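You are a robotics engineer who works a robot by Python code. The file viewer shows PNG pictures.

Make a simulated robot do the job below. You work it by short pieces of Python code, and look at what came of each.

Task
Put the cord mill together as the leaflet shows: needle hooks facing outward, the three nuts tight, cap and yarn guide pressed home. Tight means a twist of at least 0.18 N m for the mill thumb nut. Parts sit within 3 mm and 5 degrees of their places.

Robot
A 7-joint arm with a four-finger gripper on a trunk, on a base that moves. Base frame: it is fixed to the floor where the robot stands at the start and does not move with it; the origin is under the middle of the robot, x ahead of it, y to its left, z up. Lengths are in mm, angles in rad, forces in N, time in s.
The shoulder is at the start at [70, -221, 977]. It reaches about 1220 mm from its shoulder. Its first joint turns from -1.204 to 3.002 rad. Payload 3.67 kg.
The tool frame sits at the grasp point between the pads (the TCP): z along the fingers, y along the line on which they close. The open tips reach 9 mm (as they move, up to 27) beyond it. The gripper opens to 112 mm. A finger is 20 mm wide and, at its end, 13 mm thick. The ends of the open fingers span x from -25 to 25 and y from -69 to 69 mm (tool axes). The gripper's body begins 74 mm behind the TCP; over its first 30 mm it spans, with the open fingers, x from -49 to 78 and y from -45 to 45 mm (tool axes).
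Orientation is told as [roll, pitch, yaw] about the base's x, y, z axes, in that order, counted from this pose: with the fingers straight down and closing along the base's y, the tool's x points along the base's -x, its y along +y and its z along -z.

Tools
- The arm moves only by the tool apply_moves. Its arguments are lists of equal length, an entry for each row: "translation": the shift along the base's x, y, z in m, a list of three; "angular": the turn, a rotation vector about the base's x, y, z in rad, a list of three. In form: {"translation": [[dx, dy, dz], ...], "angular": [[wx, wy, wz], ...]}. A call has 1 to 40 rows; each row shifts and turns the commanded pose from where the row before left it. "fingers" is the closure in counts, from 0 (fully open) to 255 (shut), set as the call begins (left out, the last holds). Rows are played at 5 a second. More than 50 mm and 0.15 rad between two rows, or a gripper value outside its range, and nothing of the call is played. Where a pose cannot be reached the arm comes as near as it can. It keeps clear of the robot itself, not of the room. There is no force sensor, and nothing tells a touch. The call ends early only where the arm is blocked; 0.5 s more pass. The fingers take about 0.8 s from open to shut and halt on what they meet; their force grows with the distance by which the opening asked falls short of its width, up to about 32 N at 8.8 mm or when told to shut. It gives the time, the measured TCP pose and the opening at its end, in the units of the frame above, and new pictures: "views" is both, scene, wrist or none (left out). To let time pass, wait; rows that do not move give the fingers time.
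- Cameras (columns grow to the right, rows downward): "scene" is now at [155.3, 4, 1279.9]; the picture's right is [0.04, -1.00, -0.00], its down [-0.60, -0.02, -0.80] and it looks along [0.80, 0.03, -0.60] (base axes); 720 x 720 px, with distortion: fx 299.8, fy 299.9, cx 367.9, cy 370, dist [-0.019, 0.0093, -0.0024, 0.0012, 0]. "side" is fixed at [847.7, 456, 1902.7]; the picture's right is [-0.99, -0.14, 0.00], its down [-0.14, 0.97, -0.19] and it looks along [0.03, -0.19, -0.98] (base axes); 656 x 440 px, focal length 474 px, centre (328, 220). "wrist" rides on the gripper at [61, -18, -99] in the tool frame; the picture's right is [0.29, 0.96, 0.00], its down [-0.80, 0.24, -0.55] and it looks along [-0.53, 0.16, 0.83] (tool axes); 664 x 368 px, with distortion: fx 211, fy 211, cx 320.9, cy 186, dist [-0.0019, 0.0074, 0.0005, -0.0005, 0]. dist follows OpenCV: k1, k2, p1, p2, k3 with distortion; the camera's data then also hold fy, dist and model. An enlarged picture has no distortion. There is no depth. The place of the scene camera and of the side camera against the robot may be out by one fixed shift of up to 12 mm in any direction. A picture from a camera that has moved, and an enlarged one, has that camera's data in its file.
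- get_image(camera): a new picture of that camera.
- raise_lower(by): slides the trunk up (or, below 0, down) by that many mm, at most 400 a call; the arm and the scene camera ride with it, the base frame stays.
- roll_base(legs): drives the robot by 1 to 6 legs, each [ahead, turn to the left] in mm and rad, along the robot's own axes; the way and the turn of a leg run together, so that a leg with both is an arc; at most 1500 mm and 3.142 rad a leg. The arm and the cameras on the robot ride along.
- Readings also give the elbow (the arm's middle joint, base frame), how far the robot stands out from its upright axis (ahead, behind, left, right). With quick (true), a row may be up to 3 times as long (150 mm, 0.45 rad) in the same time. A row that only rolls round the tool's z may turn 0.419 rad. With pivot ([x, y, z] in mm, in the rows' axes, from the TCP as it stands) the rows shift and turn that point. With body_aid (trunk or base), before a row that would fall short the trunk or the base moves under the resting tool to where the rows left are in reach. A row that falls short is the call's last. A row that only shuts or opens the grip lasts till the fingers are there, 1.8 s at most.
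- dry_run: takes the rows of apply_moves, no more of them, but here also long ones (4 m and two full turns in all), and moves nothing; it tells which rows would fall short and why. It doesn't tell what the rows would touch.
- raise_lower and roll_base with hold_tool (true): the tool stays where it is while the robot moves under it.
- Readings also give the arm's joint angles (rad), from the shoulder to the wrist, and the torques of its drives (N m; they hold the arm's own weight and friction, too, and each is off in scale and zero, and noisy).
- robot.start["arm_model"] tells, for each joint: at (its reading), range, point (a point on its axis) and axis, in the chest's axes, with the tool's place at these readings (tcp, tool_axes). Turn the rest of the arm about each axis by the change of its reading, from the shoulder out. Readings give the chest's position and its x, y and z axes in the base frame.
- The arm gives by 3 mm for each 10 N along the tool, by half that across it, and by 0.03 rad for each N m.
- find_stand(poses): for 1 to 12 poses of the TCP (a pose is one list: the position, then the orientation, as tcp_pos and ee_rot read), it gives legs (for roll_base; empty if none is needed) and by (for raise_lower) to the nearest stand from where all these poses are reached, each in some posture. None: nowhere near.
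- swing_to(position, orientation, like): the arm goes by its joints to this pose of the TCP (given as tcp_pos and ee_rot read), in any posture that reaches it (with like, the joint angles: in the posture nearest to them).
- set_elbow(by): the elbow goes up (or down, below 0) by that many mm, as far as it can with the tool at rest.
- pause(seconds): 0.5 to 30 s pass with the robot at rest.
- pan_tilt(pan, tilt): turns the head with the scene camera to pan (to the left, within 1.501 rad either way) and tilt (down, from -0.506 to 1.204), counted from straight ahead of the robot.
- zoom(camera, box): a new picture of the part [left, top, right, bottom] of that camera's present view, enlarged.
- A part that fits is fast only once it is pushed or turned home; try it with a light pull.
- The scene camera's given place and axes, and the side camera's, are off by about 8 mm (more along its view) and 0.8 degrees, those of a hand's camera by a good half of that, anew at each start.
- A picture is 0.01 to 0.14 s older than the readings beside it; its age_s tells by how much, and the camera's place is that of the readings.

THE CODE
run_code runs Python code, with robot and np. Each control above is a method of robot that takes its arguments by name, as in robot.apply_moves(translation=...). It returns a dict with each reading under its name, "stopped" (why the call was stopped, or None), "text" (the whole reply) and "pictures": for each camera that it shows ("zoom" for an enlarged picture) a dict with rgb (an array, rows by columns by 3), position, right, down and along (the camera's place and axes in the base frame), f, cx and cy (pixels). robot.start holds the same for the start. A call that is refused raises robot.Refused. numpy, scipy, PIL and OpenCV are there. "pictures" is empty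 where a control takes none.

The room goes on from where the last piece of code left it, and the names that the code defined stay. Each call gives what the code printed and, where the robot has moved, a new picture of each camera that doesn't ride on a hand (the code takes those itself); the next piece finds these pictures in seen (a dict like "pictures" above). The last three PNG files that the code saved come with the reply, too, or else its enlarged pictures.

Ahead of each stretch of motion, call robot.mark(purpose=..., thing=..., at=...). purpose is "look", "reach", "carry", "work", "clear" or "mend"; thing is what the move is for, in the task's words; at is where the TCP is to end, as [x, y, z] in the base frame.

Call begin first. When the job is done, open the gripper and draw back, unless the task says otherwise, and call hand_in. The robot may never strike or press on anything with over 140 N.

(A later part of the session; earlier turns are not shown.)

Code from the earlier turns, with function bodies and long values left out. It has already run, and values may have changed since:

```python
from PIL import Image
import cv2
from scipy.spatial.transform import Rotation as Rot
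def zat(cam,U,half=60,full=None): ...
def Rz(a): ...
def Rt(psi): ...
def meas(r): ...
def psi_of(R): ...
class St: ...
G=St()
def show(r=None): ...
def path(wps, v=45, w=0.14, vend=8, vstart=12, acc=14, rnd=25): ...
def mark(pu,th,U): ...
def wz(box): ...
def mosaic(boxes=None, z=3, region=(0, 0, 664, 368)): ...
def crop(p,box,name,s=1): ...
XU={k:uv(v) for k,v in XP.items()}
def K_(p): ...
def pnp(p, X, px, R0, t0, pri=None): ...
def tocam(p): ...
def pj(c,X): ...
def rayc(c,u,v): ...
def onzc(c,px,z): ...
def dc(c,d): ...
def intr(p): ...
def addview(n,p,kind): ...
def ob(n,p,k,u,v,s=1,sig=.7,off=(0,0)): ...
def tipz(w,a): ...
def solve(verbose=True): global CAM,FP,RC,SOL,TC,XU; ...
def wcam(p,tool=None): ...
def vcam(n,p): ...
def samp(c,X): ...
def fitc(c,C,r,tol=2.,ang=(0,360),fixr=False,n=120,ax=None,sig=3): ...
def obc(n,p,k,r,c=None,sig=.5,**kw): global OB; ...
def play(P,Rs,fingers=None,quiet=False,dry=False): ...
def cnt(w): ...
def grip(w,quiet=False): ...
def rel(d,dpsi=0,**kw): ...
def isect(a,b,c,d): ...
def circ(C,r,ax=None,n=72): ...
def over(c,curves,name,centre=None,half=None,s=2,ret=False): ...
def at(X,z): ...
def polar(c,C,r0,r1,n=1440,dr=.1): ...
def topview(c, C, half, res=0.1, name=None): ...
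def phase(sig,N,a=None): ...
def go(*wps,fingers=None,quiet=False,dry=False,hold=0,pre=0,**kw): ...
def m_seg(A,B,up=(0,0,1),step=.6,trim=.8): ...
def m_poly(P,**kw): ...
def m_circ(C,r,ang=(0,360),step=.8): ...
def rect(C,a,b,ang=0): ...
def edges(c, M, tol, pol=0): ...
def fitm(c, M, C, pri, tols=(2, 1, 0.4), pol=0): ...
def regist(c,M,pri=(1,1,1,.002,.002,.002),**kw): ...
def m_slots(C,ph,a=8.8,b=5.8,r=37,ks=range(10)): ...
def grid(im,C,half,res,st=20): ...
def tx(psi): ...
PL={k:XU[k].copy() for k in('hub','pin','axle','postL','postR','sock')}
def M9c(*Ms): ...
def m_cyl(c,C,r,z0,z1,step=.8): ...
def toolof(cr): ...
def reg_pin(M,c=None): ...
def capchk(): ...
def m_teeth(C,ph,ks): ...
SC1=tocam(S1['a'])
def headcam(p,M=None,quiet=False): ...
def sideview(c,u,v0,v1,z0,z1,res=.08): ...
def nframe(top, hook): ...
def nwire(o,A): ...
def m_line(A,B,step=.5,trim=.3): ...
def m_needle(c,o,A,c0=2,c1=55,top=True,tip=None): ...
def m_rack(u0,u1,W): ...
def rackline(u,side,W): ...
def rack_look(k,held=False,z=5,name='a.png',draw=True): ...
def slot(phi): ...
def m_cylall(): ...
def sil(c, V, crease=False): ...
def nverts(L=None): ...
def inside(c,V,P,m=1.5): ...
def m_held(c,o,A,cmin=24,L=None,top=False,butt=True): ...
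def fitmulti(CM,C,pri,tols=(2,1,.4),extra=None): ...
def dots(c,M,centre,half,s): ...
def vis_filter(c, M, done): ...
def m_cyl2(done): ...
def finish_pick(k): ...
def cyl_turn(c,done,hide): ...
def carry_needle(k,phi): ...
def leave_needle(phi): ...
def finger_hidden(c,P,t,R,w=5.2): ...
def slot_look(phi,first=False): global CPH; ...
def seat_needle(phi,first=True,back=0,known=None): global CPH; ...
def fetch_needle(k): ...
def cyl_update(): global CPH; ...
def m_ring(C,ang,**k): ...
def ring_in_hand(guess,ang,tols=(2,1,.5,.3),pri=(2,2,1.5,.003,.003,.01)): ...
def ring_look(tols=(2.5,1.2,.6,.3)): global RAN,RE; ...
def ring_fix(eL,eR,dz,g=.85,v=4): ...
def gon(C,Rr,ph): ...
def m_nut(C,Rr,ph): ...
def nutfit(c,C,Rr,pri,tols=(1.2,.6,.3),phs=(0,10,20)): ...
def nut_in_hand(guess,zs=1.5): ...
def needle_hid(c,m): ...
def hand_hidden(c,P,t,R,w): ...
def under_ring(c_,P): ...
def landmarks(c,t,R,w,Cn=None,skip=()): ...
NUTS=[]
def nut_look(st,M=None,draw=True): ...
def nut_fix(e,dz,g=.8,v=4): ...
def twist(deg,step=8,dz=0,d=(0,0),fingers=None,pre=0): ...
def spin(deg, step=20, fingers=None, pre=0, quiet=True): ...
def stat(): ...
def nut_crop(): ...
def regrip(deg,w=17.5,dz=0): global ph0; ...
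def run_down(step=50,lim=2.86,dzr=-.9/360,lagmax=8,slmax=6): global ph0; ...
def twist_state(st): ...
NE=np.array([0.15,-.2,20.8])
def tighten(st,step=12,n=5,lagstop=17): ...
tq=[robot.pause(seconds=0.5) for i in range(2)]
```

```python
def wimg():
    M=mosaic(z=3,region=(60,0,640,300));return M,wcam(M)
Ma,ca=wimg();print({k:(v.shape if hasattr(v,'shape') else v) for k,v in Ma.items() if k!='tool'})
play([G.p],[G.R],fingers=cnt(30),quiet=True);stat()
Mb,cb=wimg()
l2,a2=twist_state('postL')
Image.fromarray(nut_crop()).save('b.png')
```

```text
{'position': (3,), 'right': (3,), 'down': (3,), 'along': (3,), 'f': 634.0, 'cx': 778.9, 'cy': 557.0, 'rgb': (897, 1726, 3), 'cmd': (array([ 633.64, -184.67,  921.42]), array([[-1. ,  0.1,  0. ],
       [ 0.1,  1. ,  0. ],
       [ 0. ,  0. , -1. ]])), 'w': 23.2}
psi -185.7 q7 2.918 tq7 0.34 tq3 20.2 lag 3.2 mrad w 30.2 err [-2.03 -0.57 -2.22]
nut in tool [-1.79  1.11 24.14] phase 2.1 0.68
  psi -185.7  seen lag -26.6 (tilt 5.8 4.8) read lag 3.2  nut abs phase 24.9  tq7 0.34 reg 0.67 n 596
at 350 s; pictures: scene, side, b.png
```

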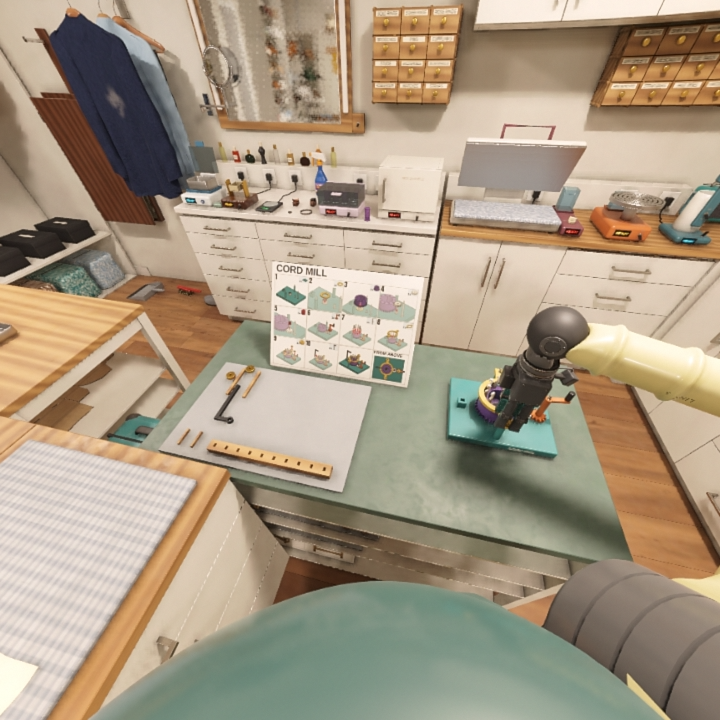

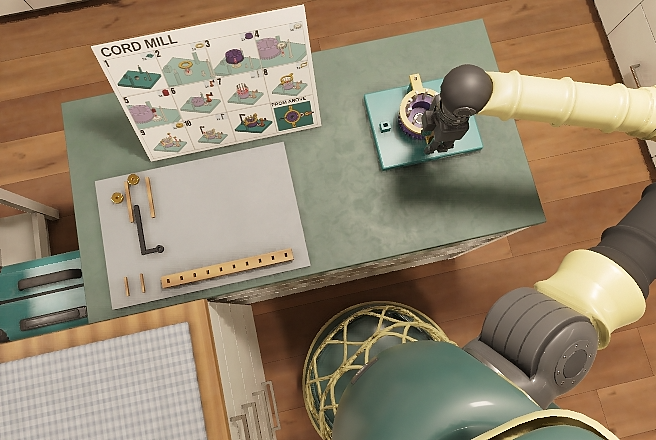

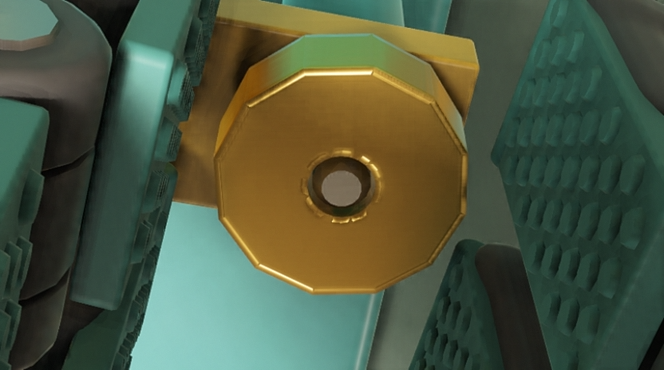

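```python
def spring(Ma,Mb,draw=False):
    ca=wcam(Ma);t,R=Ma['tool']
    A=cv2.cvtColor(Ma['rgb'],cv2.COLOR_RGB2GRAY);B=cv2.cvtColor(Mb['rgb'],cv2.COLOR_RGB2GRAY)
    hsv=cv2.cvtColor(Ma['rgb'],cv2.COLOR_RGB2HSV)
    p=cv2.goodFeaturesToTrack(A,600,.004,10,blockSize=7);q,s,er=cv2.calcOpticalFlowPyrLK(A,B,p,None,winSize=(25,25),maxLevel=2)
    p=p[:,0];q=q[:,0];s=s[:,0]>0
    im=Ma['rgb'].copy()
    for a,b in zip(p[s],q[s]): cv2.line(im,tuple(a.astype(int)),tuple((a+(b-a)*5).astype(int)),(255,0,0),1);cv2.circle(im,tuple(a.astype(int)),2,(255,255,0),-1)
    Image.fromarray(im).save('a.png');return p[s],q[s]
p,q=spring(Ma,Mb)
```

```text
at 350 s; pictures: a.png
```

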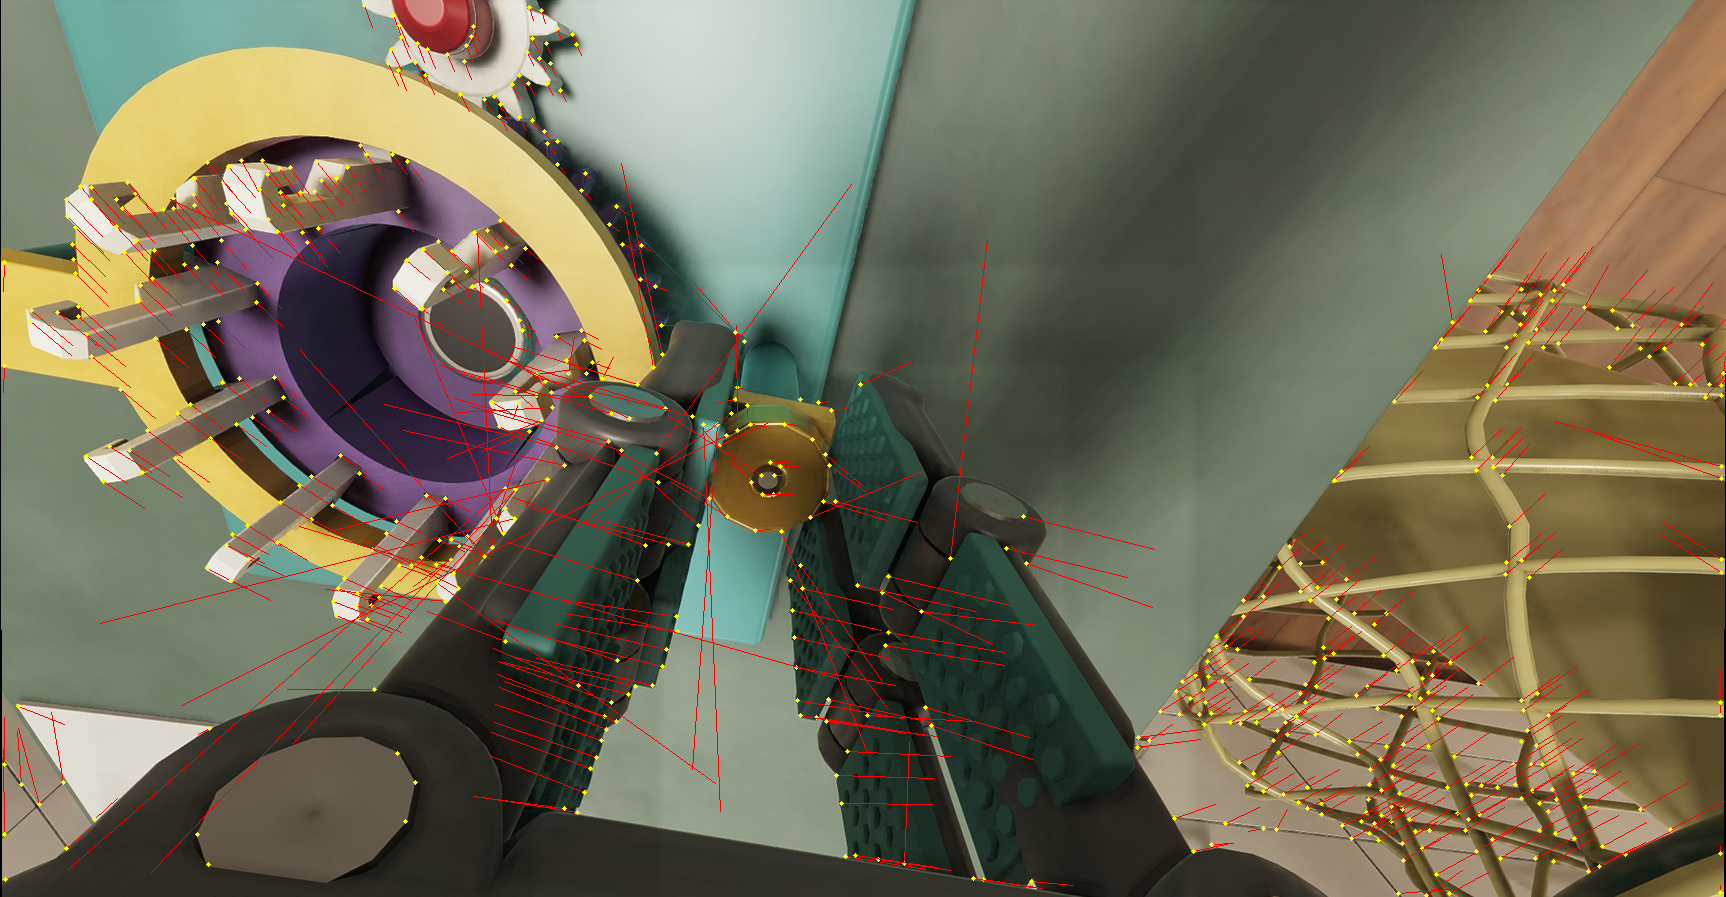

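```python
from scipy.optimize import least_squares
ca=wcam(Ma);t,R=Ma['tool']
Lm=(p[:,0]<660)&(p[:,0]>20)&(p[:,1]<620)&~((p[:,0]>440)&(p[:,1]>330));Rm=(p[:,0]>1200)&(p[:,0]<1700)&(p[:,1]>280)&(p[:,1]<880)
X=np.vstack([onzc(ca,p[Lm],890),onzc(ca,p[Rm],300)]);Q=np.vstack([q[Lm],q[Rm]])
def res(x):
    Y=(X-t-x[:3])@Rot.from_rotvec(x[3:]).as_matrix()+t
    return (pj(ca,Y)-Q).ravel()
s=least_squares(res,np.zeros(6),loss='cauchy',f_scale=.5,x_scale=[1,1,1,.003,.003,.003]);print(s.x[:3],s.x[3:]*1e3,np.median(abs(s.fun)))
```

```text
[-0.   -0.75  0.19] [ 0.24 -1.18 -8.38] 0.17996613908147197
at 350 s; pictures: none, as the robot has not moved
```

```python
mark('work','first nut',G.p+(0,0,-1))
spin(-45)
play([G.p+(0,-.5,-1.5)],[G.R],fingers=255,quiet=True);stat()
e,ph0,q,img=nut_in_hand(NE)
twist(35,step=5)
e,ph,q,img=nut_in_hand(NE)
Ma,ca=wimg()
Image.fromarray(nut_crop()).save('b.png')
```

```text
psi -140.7 q7 2.129 tq7 0.39 tq3 20.2 lag 8.8 mrad w 30.2 err [-2.15 -0.31 -2.32]
psi -140.7 q7 2.124 tq7 0.51 tq3 21.2 lag 13.8 mrad w 23.2 err [-3.86 -0.67  0.08]
nut in tool [-2.06  0.23 23.62] phase 16.6 0.8
psi -175.7 q7 2.730 tq7 0.26 tq3 21.6 lag 18.6 mrad w 23.2 err [-3.79 -0.48 -0.12]
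nut in tool [-1.97  0.58 23.84] phase 21.6 0.76
at 354 s; pictures: scene, side, b.png
```

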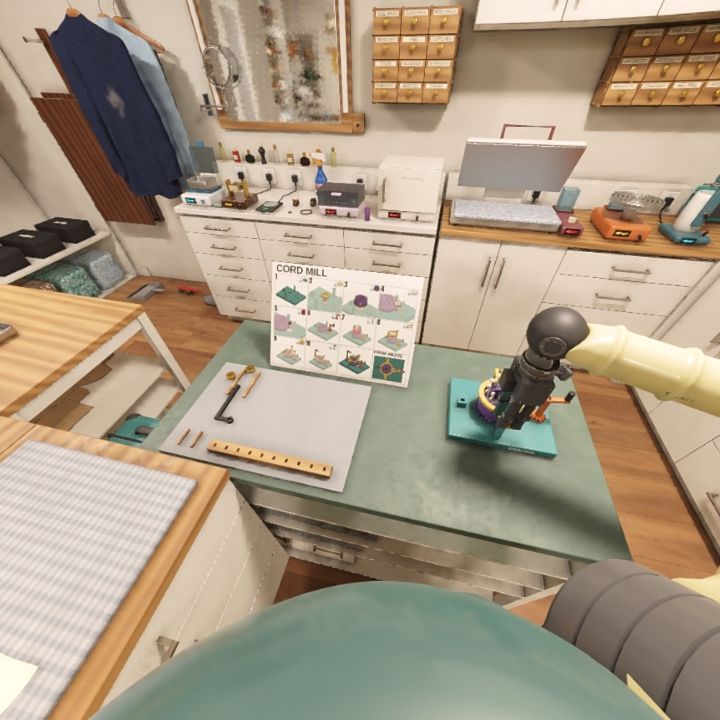

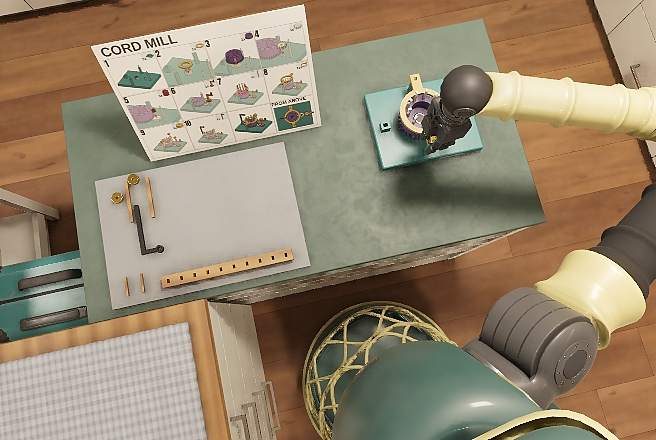

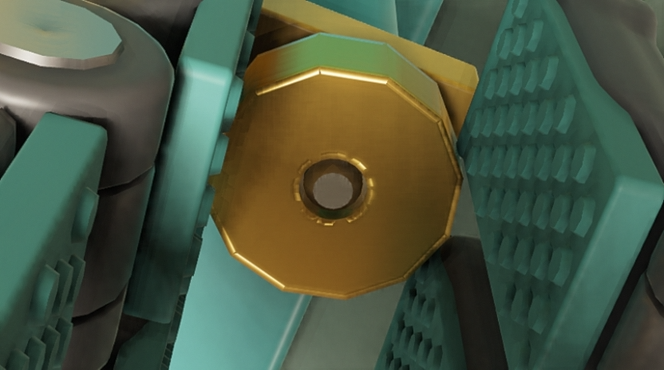

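```python
def springback(Ma,Mb,zn=885):
    p,q=spring(Ma,Mb);ca=wcam(Ma);t,R=Ma['tool']
    X=onzc(ca,p,zn);ok=~hand_hidden(ca,X,t,R,40) if False else np.ones(len(p),bool)
    # near points: on the mill; far points: beyond the table
    Xt=onzc(ca,p,805);near=np.hypot(*(X[:,:2]-PL['hub'][:2]).T)<62
    Lm=near&~((p[:,0]>440)&(p[:,0]<1150)&(p[:,1]>300))&(p[:,1]<640)
    Rm=(Xt[:,1]>-20)&((p[:,0]>1180)|(p[:,0]<200))&(p[:,1]<880)&(p[:,0]<1700)&(p[:,0]>15)
    X=np.vstack([X[Lm],onzc(ca,p[Rm],300)]);Q=np.vstack([q[Lm],q[Rm]])
    def res(x):
        Y=(X-t-x[:3])@Rot.from_rotvec(x[3:]).as_matrix()+t
        return (pj(ca,Y)-Q).ravel()
    s=least_squares(res,np.zeros(6),loss='cauchy',f_scale=.5,x_scale=[1,1,1,.003,.003,.003]);print('spring-back',s.x[:3],s.x[3:]*1e3,'res',np.median(abs(s.fun)),Lm.sum(),Rm.sum(),'=> %.2f Nm'%(-s.x[5]/.03))
mark('clear','first nut',G.p)
play([G.p],[G.R],fingers=cnt(31),quiet=True);stat()
Mb,cb=wimg();springback(Ma,Mb)
e,ph,q,img=nut_in_hand(NE)
Image.fromarray(nut_crop()).save('b.png')
print(XU['nut1'],XU['nut2'],XU['nut3'],G.off_far)
```

```text
psi -175.7 q7 2.744 tq7 0.35 tq3 19.6 lag 1.6 mrad w 31.7 err [-2.08  0.38 -0.52]
spring-back [-0.08 -0.85 -1.13] [ -0.8   -0.67 -17.33] res 0.30671996816175806 161 161 => 0.58 Nm
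nut in tool [-2.12  1.13 22.63] phase 23.1 0.54
[1368.26 -232.77  819.46] [1325.58 -269.51  819.42] [1391.2   -59.73  819.45] [-0.3  0.  -4. ]
at 355 s; pictures: scene, side, a.png, b.png
```

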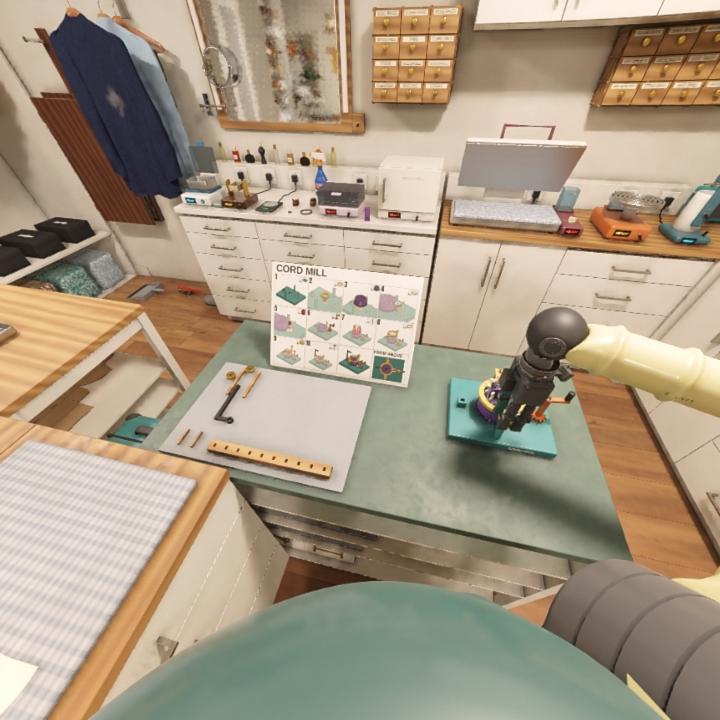

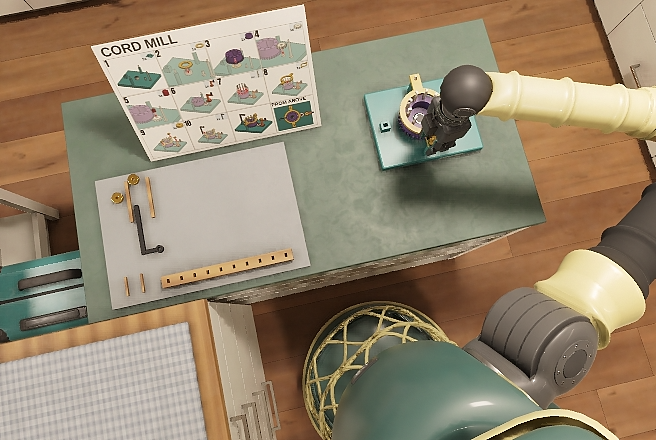

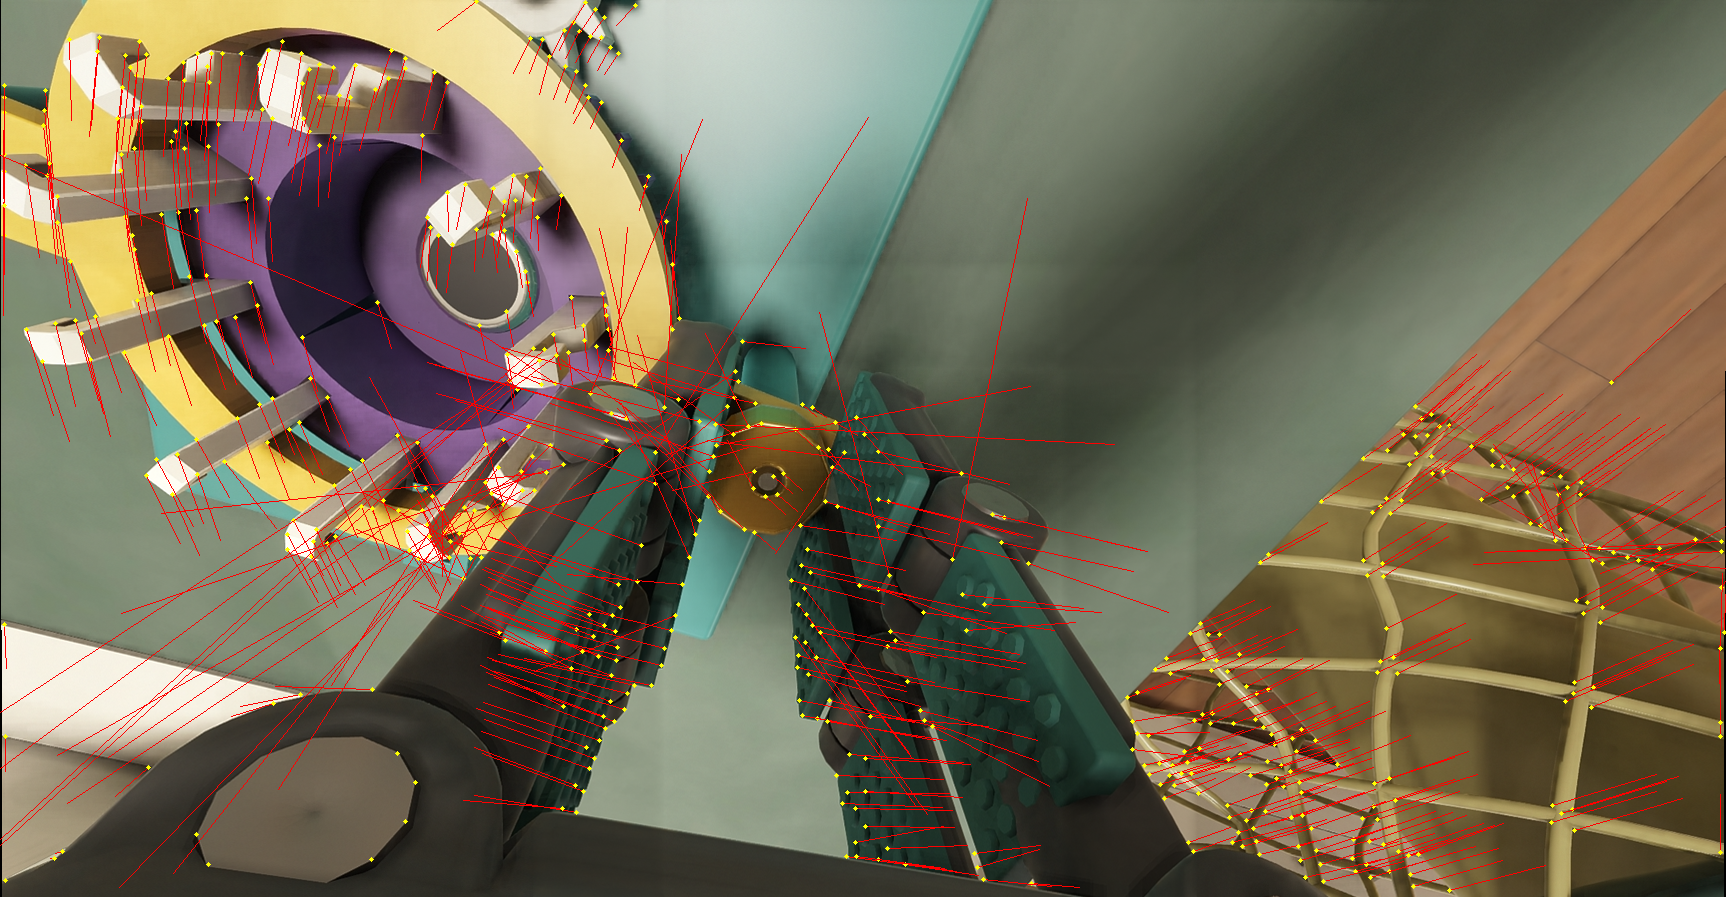

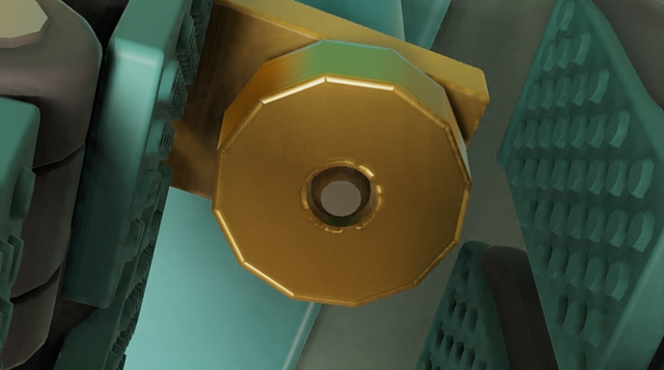

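```python
NUTS.append(PL['postL']+(0,0,0.1))
pm=zat('scene',np.array([1340,-200,815.]),45);ch=headcam(pm,None,True)
ps=zat('side',np.array([1340,-200,815.]),55);cs=vcam('side',ps)
i1=over(ch,[circ(XU['nut1'],13),circ(XU['nut2'],13)],None,ret=True);i2=over(cs,[circ(XU['nut1'],13),circ(XU['nut2'],13)],None,ret=True)
h=min(i1.shape[0],i2.shape[0]);Image.fromarray(np.hstack([cv2.resize(i,(int(i.shape[1]*600/i.shape[0]),600)) for i in (i1,i2)])).save('a.png')
```

```text
at 355 s; pictures: a.png
```

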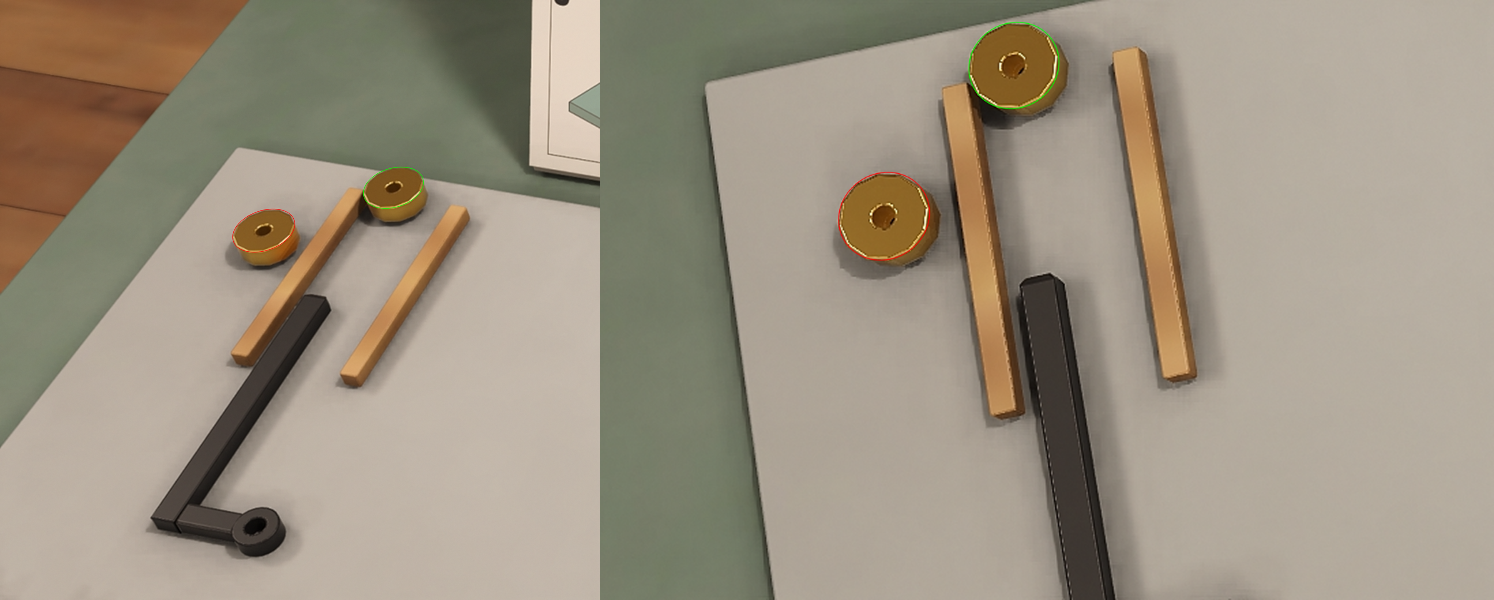

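```python
N1=XU['nut1'].copy();H=at(N1,851)-G.off_far
wp=[(G.p+(0,0,30),G.psi),(at(G.p+(40,0,0),975),G.psi+12),(at(H+(-60,0,0),935),-6),(at(H,890),0),(H,0)]
r=go(*wp,dry=True,rnd=40);print(r['text'])
if 'every row' in r['text']:
    mark('clear','first nut',at(G.p,975))
    P,ps=path(wp,rnd=40,vstart=8,vend=5);print(len(P))
    mark('reach','second nut',H)
    go(*wp,rnd=40,vstart=8,vend=5,fingers=cnt(32))
    t,R=meas(G.r);e,ph,q,img=nut_in_hand(R.T@(N1-t),zs=1.0);print('guess',R.T@(N1-t),'err',t-G.p);Image.fromarray(img).save('a.png')
```

```text
every row is in reach
27
t 361.2 tcp [1368.15 -233.63  853.  ] err [-0.41 -0.86 -2.  ] rot err mrad [-3.   -2.01  4.09] w 31.7 q [1.67 0.09 1.22 1.21 1.78 1.28 0.04] stop None
nut in tool [-2.9   0.77 40.29] phase 28.9 1.0
guess [ 0.05 -0.96 33.54] err [-0.41 -0.86 -2.  ]
at 361 s; pictures: scene, side, a.png
```

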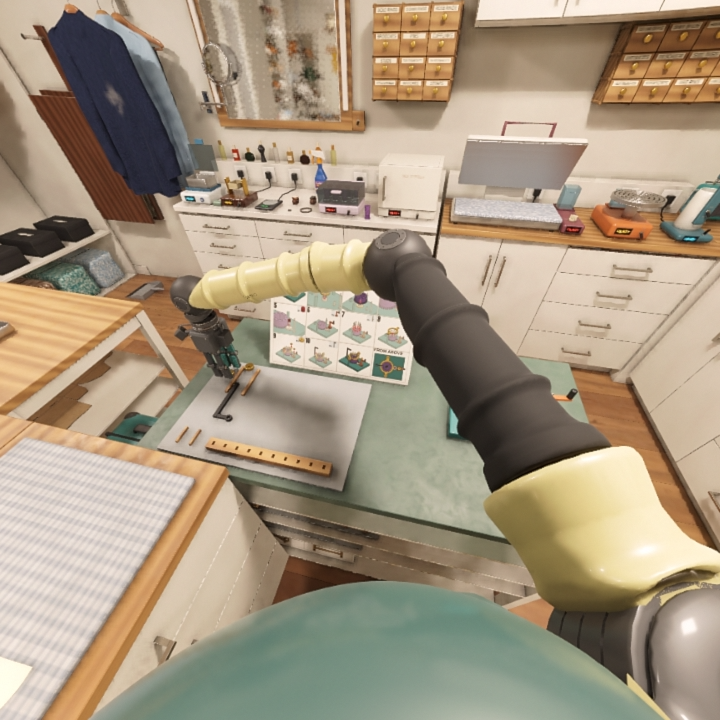

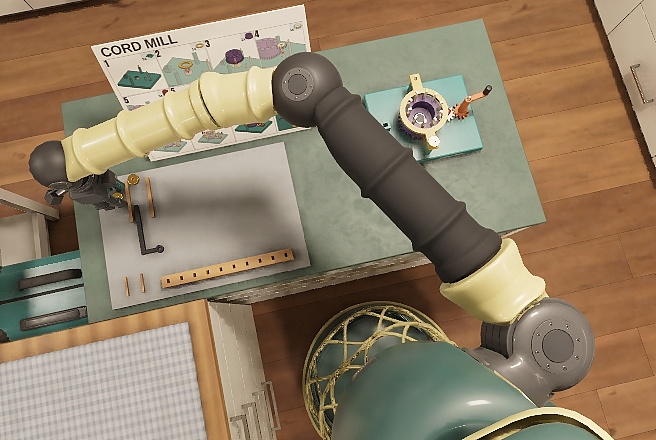

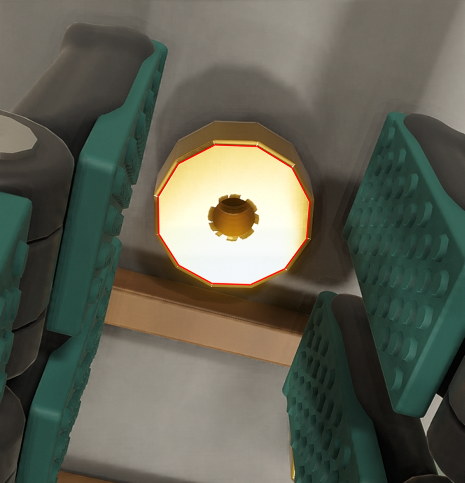

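```python
M=mosaic(z=5,region=(190,90,450,290));c=wcam(M);t,R=M['tool']
def nut2fit(c,C,ph,ri=12.45,ch=.55,pri=(1,1,1.5,1e-3,1e-3,.1),tols=(1,.5,.25),hide=None):
    m=M9c(m_nut(C,ri,ph),m_nut(C-(0,0,ch),13,ph))
    if hide is not None: m=m[~hide(m[:,:3])]
    x,q=fitm(c,m,C,pri,tols=tols);return C+x[:3],ph+np.degrees(x[5]),q
for z0 in(32,34,36):
    C=t+R@(TC+(np.array([-2.9,.77,40.29])-TC)*(z0+96)/136.29)
    C2,ph2,q=nut2fit(c,C,psi_of(R)+28.9);print(R.T@(C2-t),ph2,q)
i1=over(c,[np.vstack([gon(C2,12.45,ph2)]*2),np.vstack([gon(C2-(0,0,.55),13,ph2)]*2),circ(XU['nut2']+C2-N1,13)],None,s=1,ret=True)
pm=zat('scene',np.array([1368,-232,825.]),30);ch=headcam(pm,None,True) if False else None
c0=CAM['sc1'];cc=tocam(pm);Rr=cc['R'].T@SC1['R'];ch=dict(cc,t=c0['t']+(cc['t']-SC1['t']),R=c0['R']@Rr.T)
tips=[t+R@np.array([[x,y,26.5],[x2,y,26.5]]).T.T for x,x2 in() for y in()]
tp=[np.array([t+R@np.array([x,y,26.5]) for x in xs]) for y in(-16,16) for xs in((5,25),(-5,-25))]
i2=over(ch,[circ(N1,13)]+tp,None,s=1.2,ret=True)
Image.fromarray(i1).save('a.png');Image.fromarray(i2).save('b.png')
```

```text
[-0.47  0.12 34.86] 29.44744980781866 0.67
[-0.55  0.14 35.1 ] 29.50804226777258 0.71
[-0.57  0.15 35.16] 29.467611753840533 0.72
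at 361 s; pictures: a.png, b.png
```

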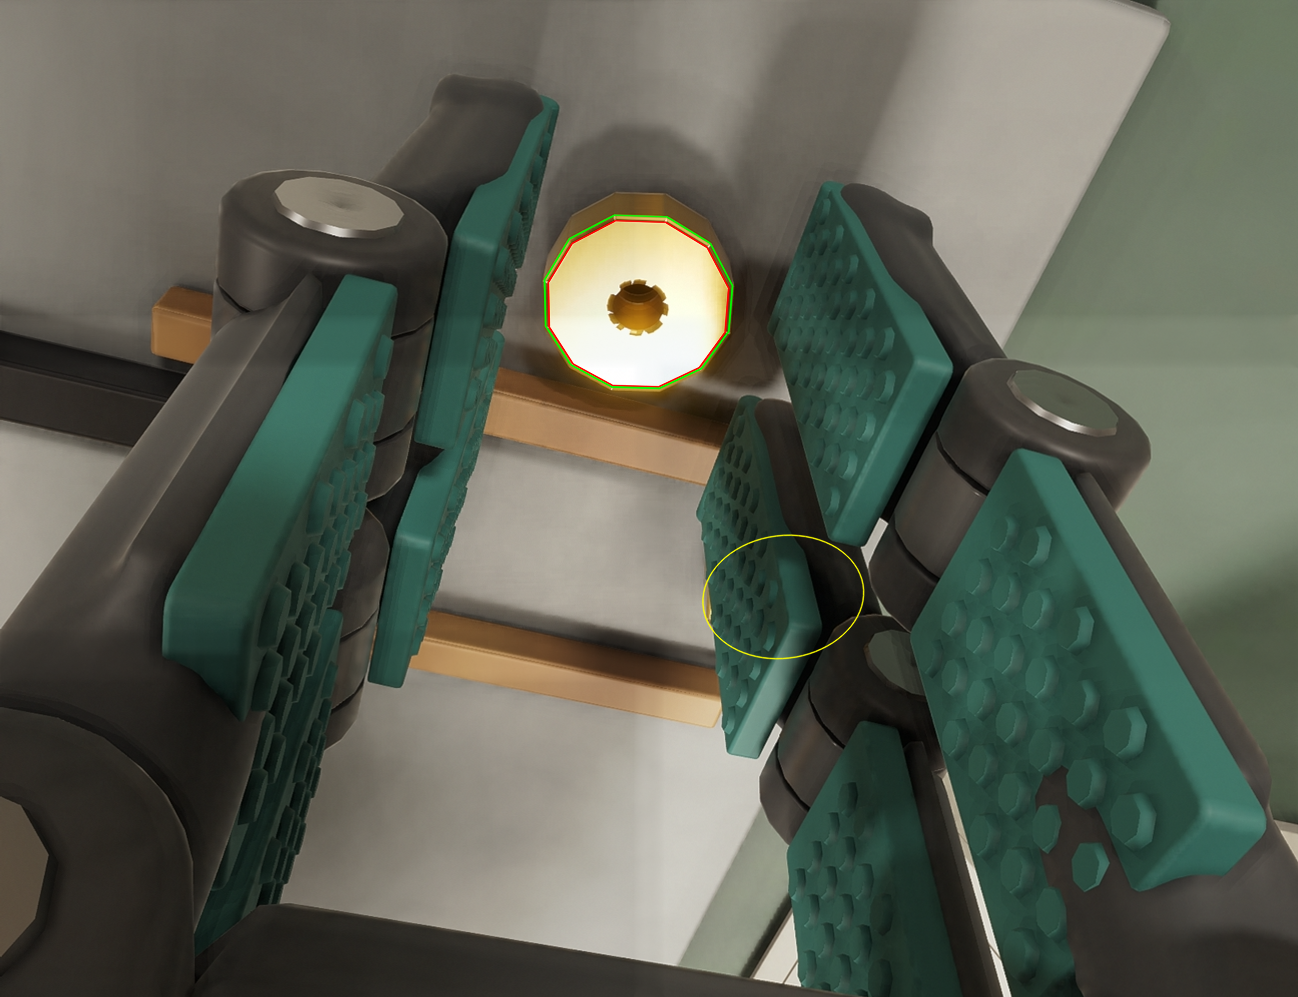

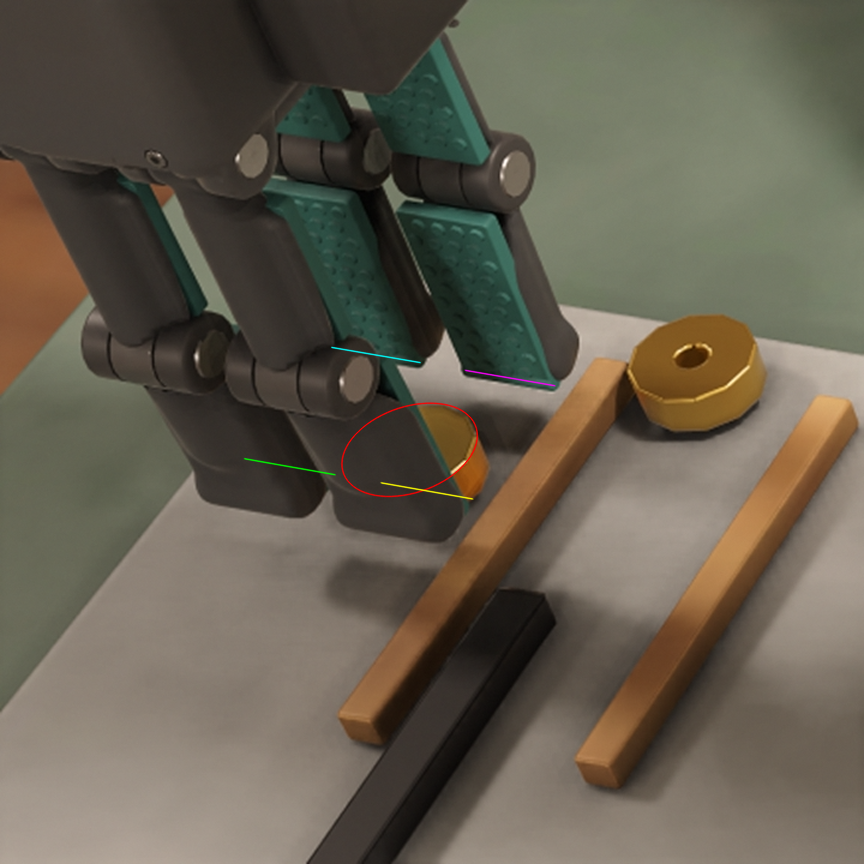

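```python
mark('reach','second nut',G.p+(-.2,0,-13.2))
go((G.p+(-.2,0,-13.2),0),v=6,vstart=4,vend=2,quiet=True);stat()
def nut_e(guess,ph=None,draw=False):
    M=mosaic(z=6,region=(262,100,373,215));c=wcam(M);t,R=M['tool'];w=G.r['grip_width'];best=None
    for p_ in ((0,7.5,15,22.5) if ph is None else (ph,)):
        C,p2,q=nut2fit(c,t+R@np.array(guess,float),psi_of(R)+p_,hide=lambda X:finger_hidden(c,X,t,R,w+1.5),pri=(1,1,1.2,1e-3,1e-3,.15),tols=(1.5,.7,.3))
        if best is None or q>best[2]: best=(C,p2,q)
    C,p2,q=best;e=R.T@(C-t);ph=(p2-psi_of(R))%30;print('nut in tool',e,'phase %.1f q %.2f'%(ph,q))
    if draw: over(c,[np.vstack([gon(C,12.45,p2)]*2),np.vstack([gon(C-(0,0,.55),13,p2)]*2)],'a.png',s=1)
    return e,ph
e,ph=nut_e((0,0,21))
if abs(e[0])<1.5 and abs(e[1])<2 and 19<e[2]<23:
    grip(0);e,ph=nut_e((0,0,21),draw=True)
```

```text
psi 0.0 q7 0.037 tq7 0.38 tq3 16.7 lag 2.1 mrad w 31.5 err [-0.5  -0.22  1.3 ]
nut in tool [-0.15 -0.15 25.56] phase 29.5 q 0.45
at 362 s; pictures: scene, side, 1386_zoom.png, 1387_zoom.png
```

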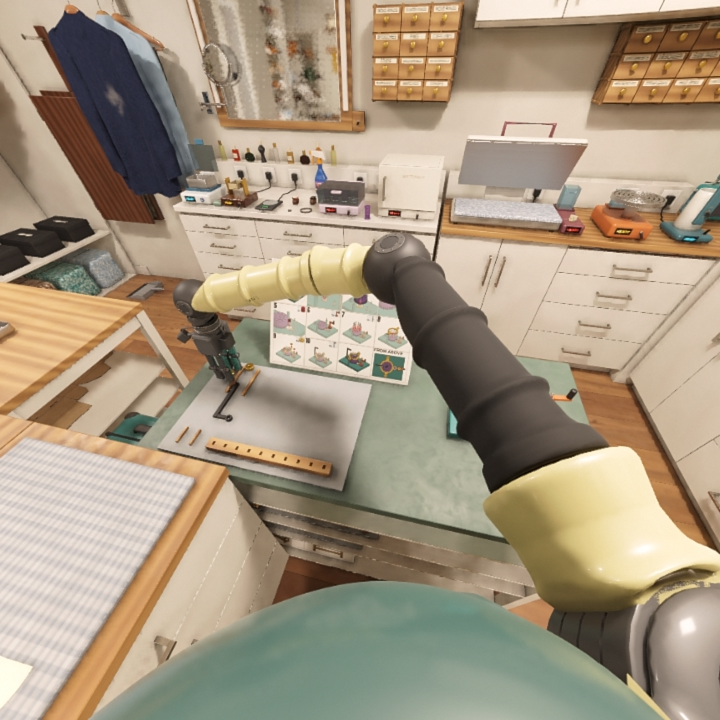

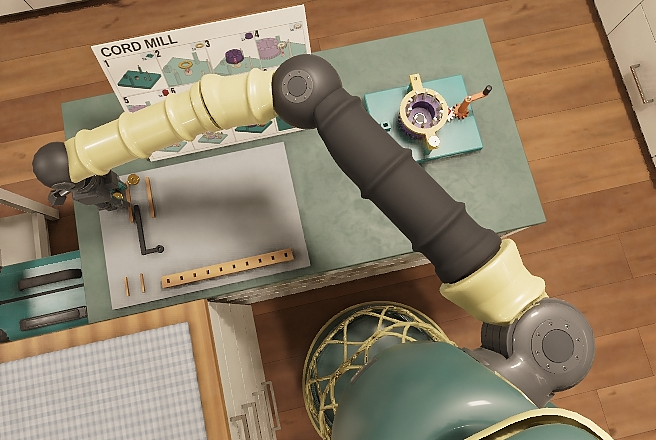

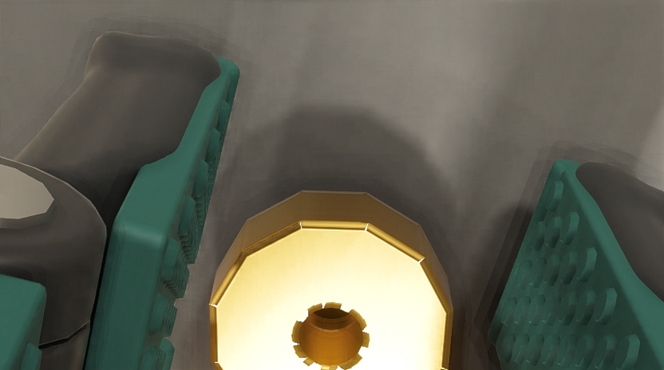

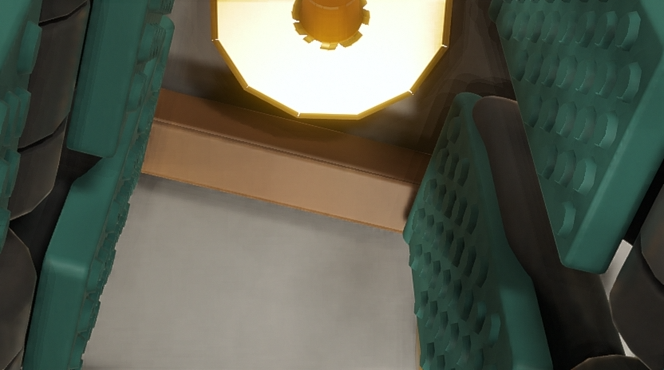

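```python
def headraw(U,half=30):
    pm=zat('scene',np.array(U,float),half);c0=CAM['sc1'];cc=tocam(pm);Rr=cc['R'].T@SC1['R'];return dict(cc,t=c0['t']+(cc['t']-SC1['t']),R=c0['R']@Rr.T)
t,R=meas(G.r);ch=headraw([1355,-232,820],22)
tp=[np.array([t+R@np.array([x,y,26.5]) for x in xs]) for y in(-16,16) for xs in((5,25),(-5,-25))]
over(ch,[circ(N1,13)]+tp+[rect(np.array([1345,-220,812.7]),8,100,0) if False else np.array([[1341,-270,812.7],[1341,-170,812.7],[1349,-170,812.7],[1349,-270,812.7]])],'b.png',s=1.4)
print([ (np.round(l[2]['joint torques'],1)) for l in G.log[-2:]])
```

```text
[array([58.7,  1.9, 22.5, -1.6, -0.3, -0.1,  0.3]), array([50.8,  1.5, 16.7, -2.2, -0.1, -0.3,  0.4])]
at 362 s; pictures: b.png
```

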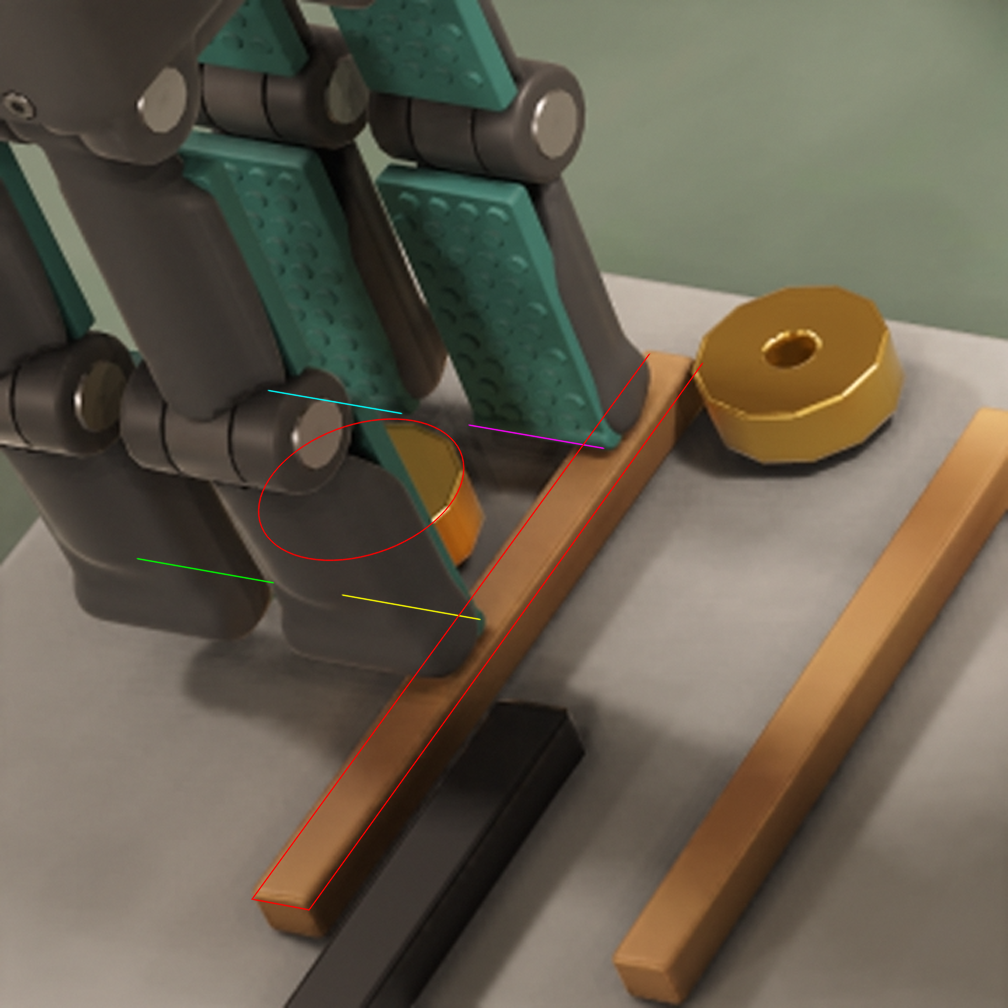

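```python
go((G.p+(0,0,-2.8),0),v=2,vstart=1.5,vend=1.2,quiet=True);stat();print(G.r['joint torques'])
e,ph=nut_e((0,0,22.5),ph=29.5,draw=True)
```

```text
psi 0.0 q7 0.035 tq7 0.30 tq3 12.6 lag 2.1 mrad w 31.4 err [-0.41 -0.25  4.1 ]
[47.63, 2.76, 12.56, -1.09, -0.33, 0.2, 0.3]
nut in tool [-1.73  0.29 29.82] phase 29.2 q 0.55
at 363 s; pictures: scene, side, a.png
```

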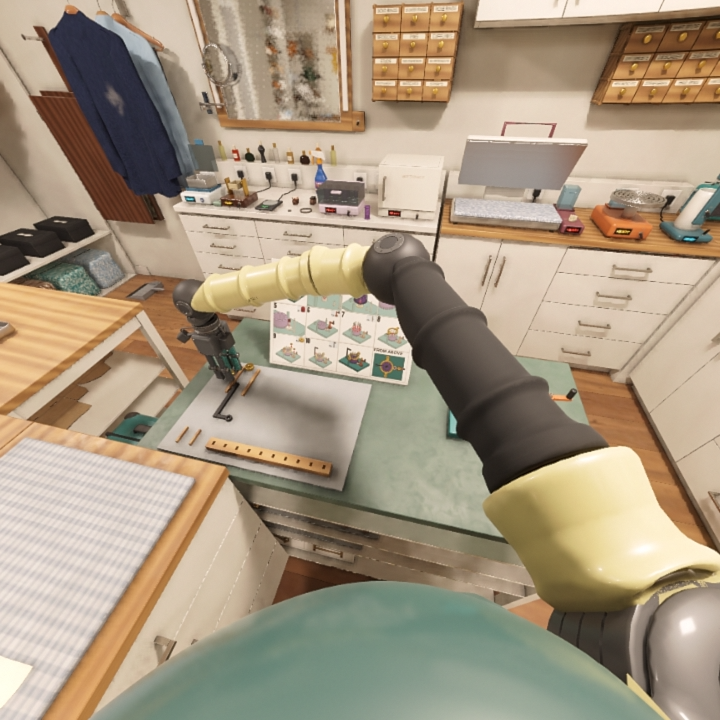

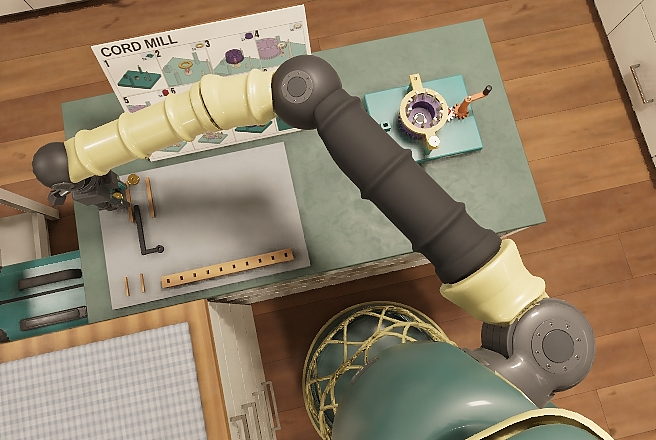

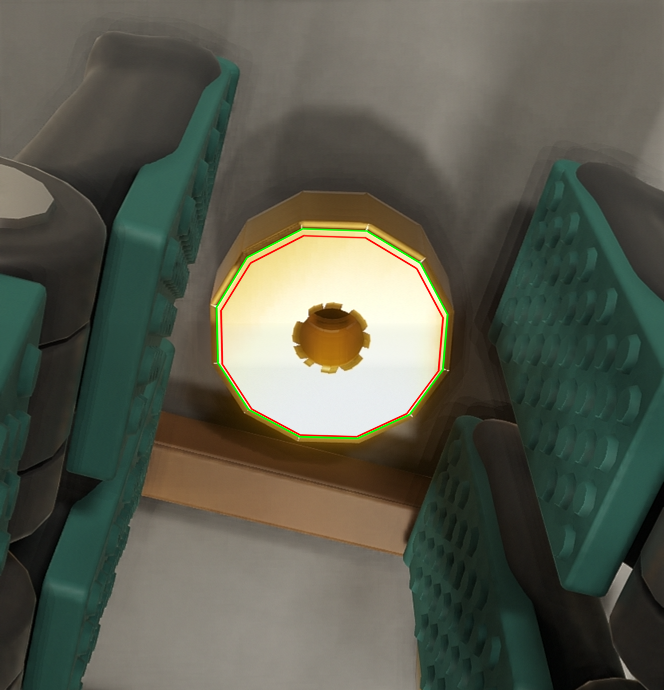

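```python
for l in G.log[-3:]:
    t_,R_=meas(l[2]);print(t_,Rot.from_matrix(R_@l[1].T).as_rotvec()*1e3,l[2]['chest position'])
def box3(u0,u1,v0,v1,z0,z1):
    top=np.array([[u0,v0,z1],[u0,v1,z1],[u1,v1,z1],[u1,v0,z1],[u0,v0,z1]]);bot=top.copy();bot[:,2]=z0
    return [top,bot]
ch=headraw([1330,-190,812],22);cs=vcam('side',zat('side',np.array([1325,-190,812.]),28))
cv_=box3(1341,1349,-270,-170,807,812.7)+box3(1291,1299,-270,-170,807,812.7)
i1=over(ch,cv_,None,s=1.2,ret=True);i2=over(cs,cv_,None,s=1.6,ret=True)
Image.fromarray(i1).save('a.png');Image.fromarray(i2).save('b.png')
M=mosaic(z=4,region=(190,90,450,290));c=wcam(M);over(c,cv_+[circ(N1,13)],'c.png',s=1)
```

```text
[1368.15 -233.63  853.  ] [-3.   -2.01  4.09] [608.4, 665.2, 1164.9]
[1367.85 -232.99  843.1 ] [-0.    1.    2.09] [608.0, 665.4, 1165.1]
[1367.95 -233.02  843.1 ] [-2.    2.    2.09] [608.3, 666.2, 1164.6]
at 363 s; pictures: a.png, b.png, c.png
```

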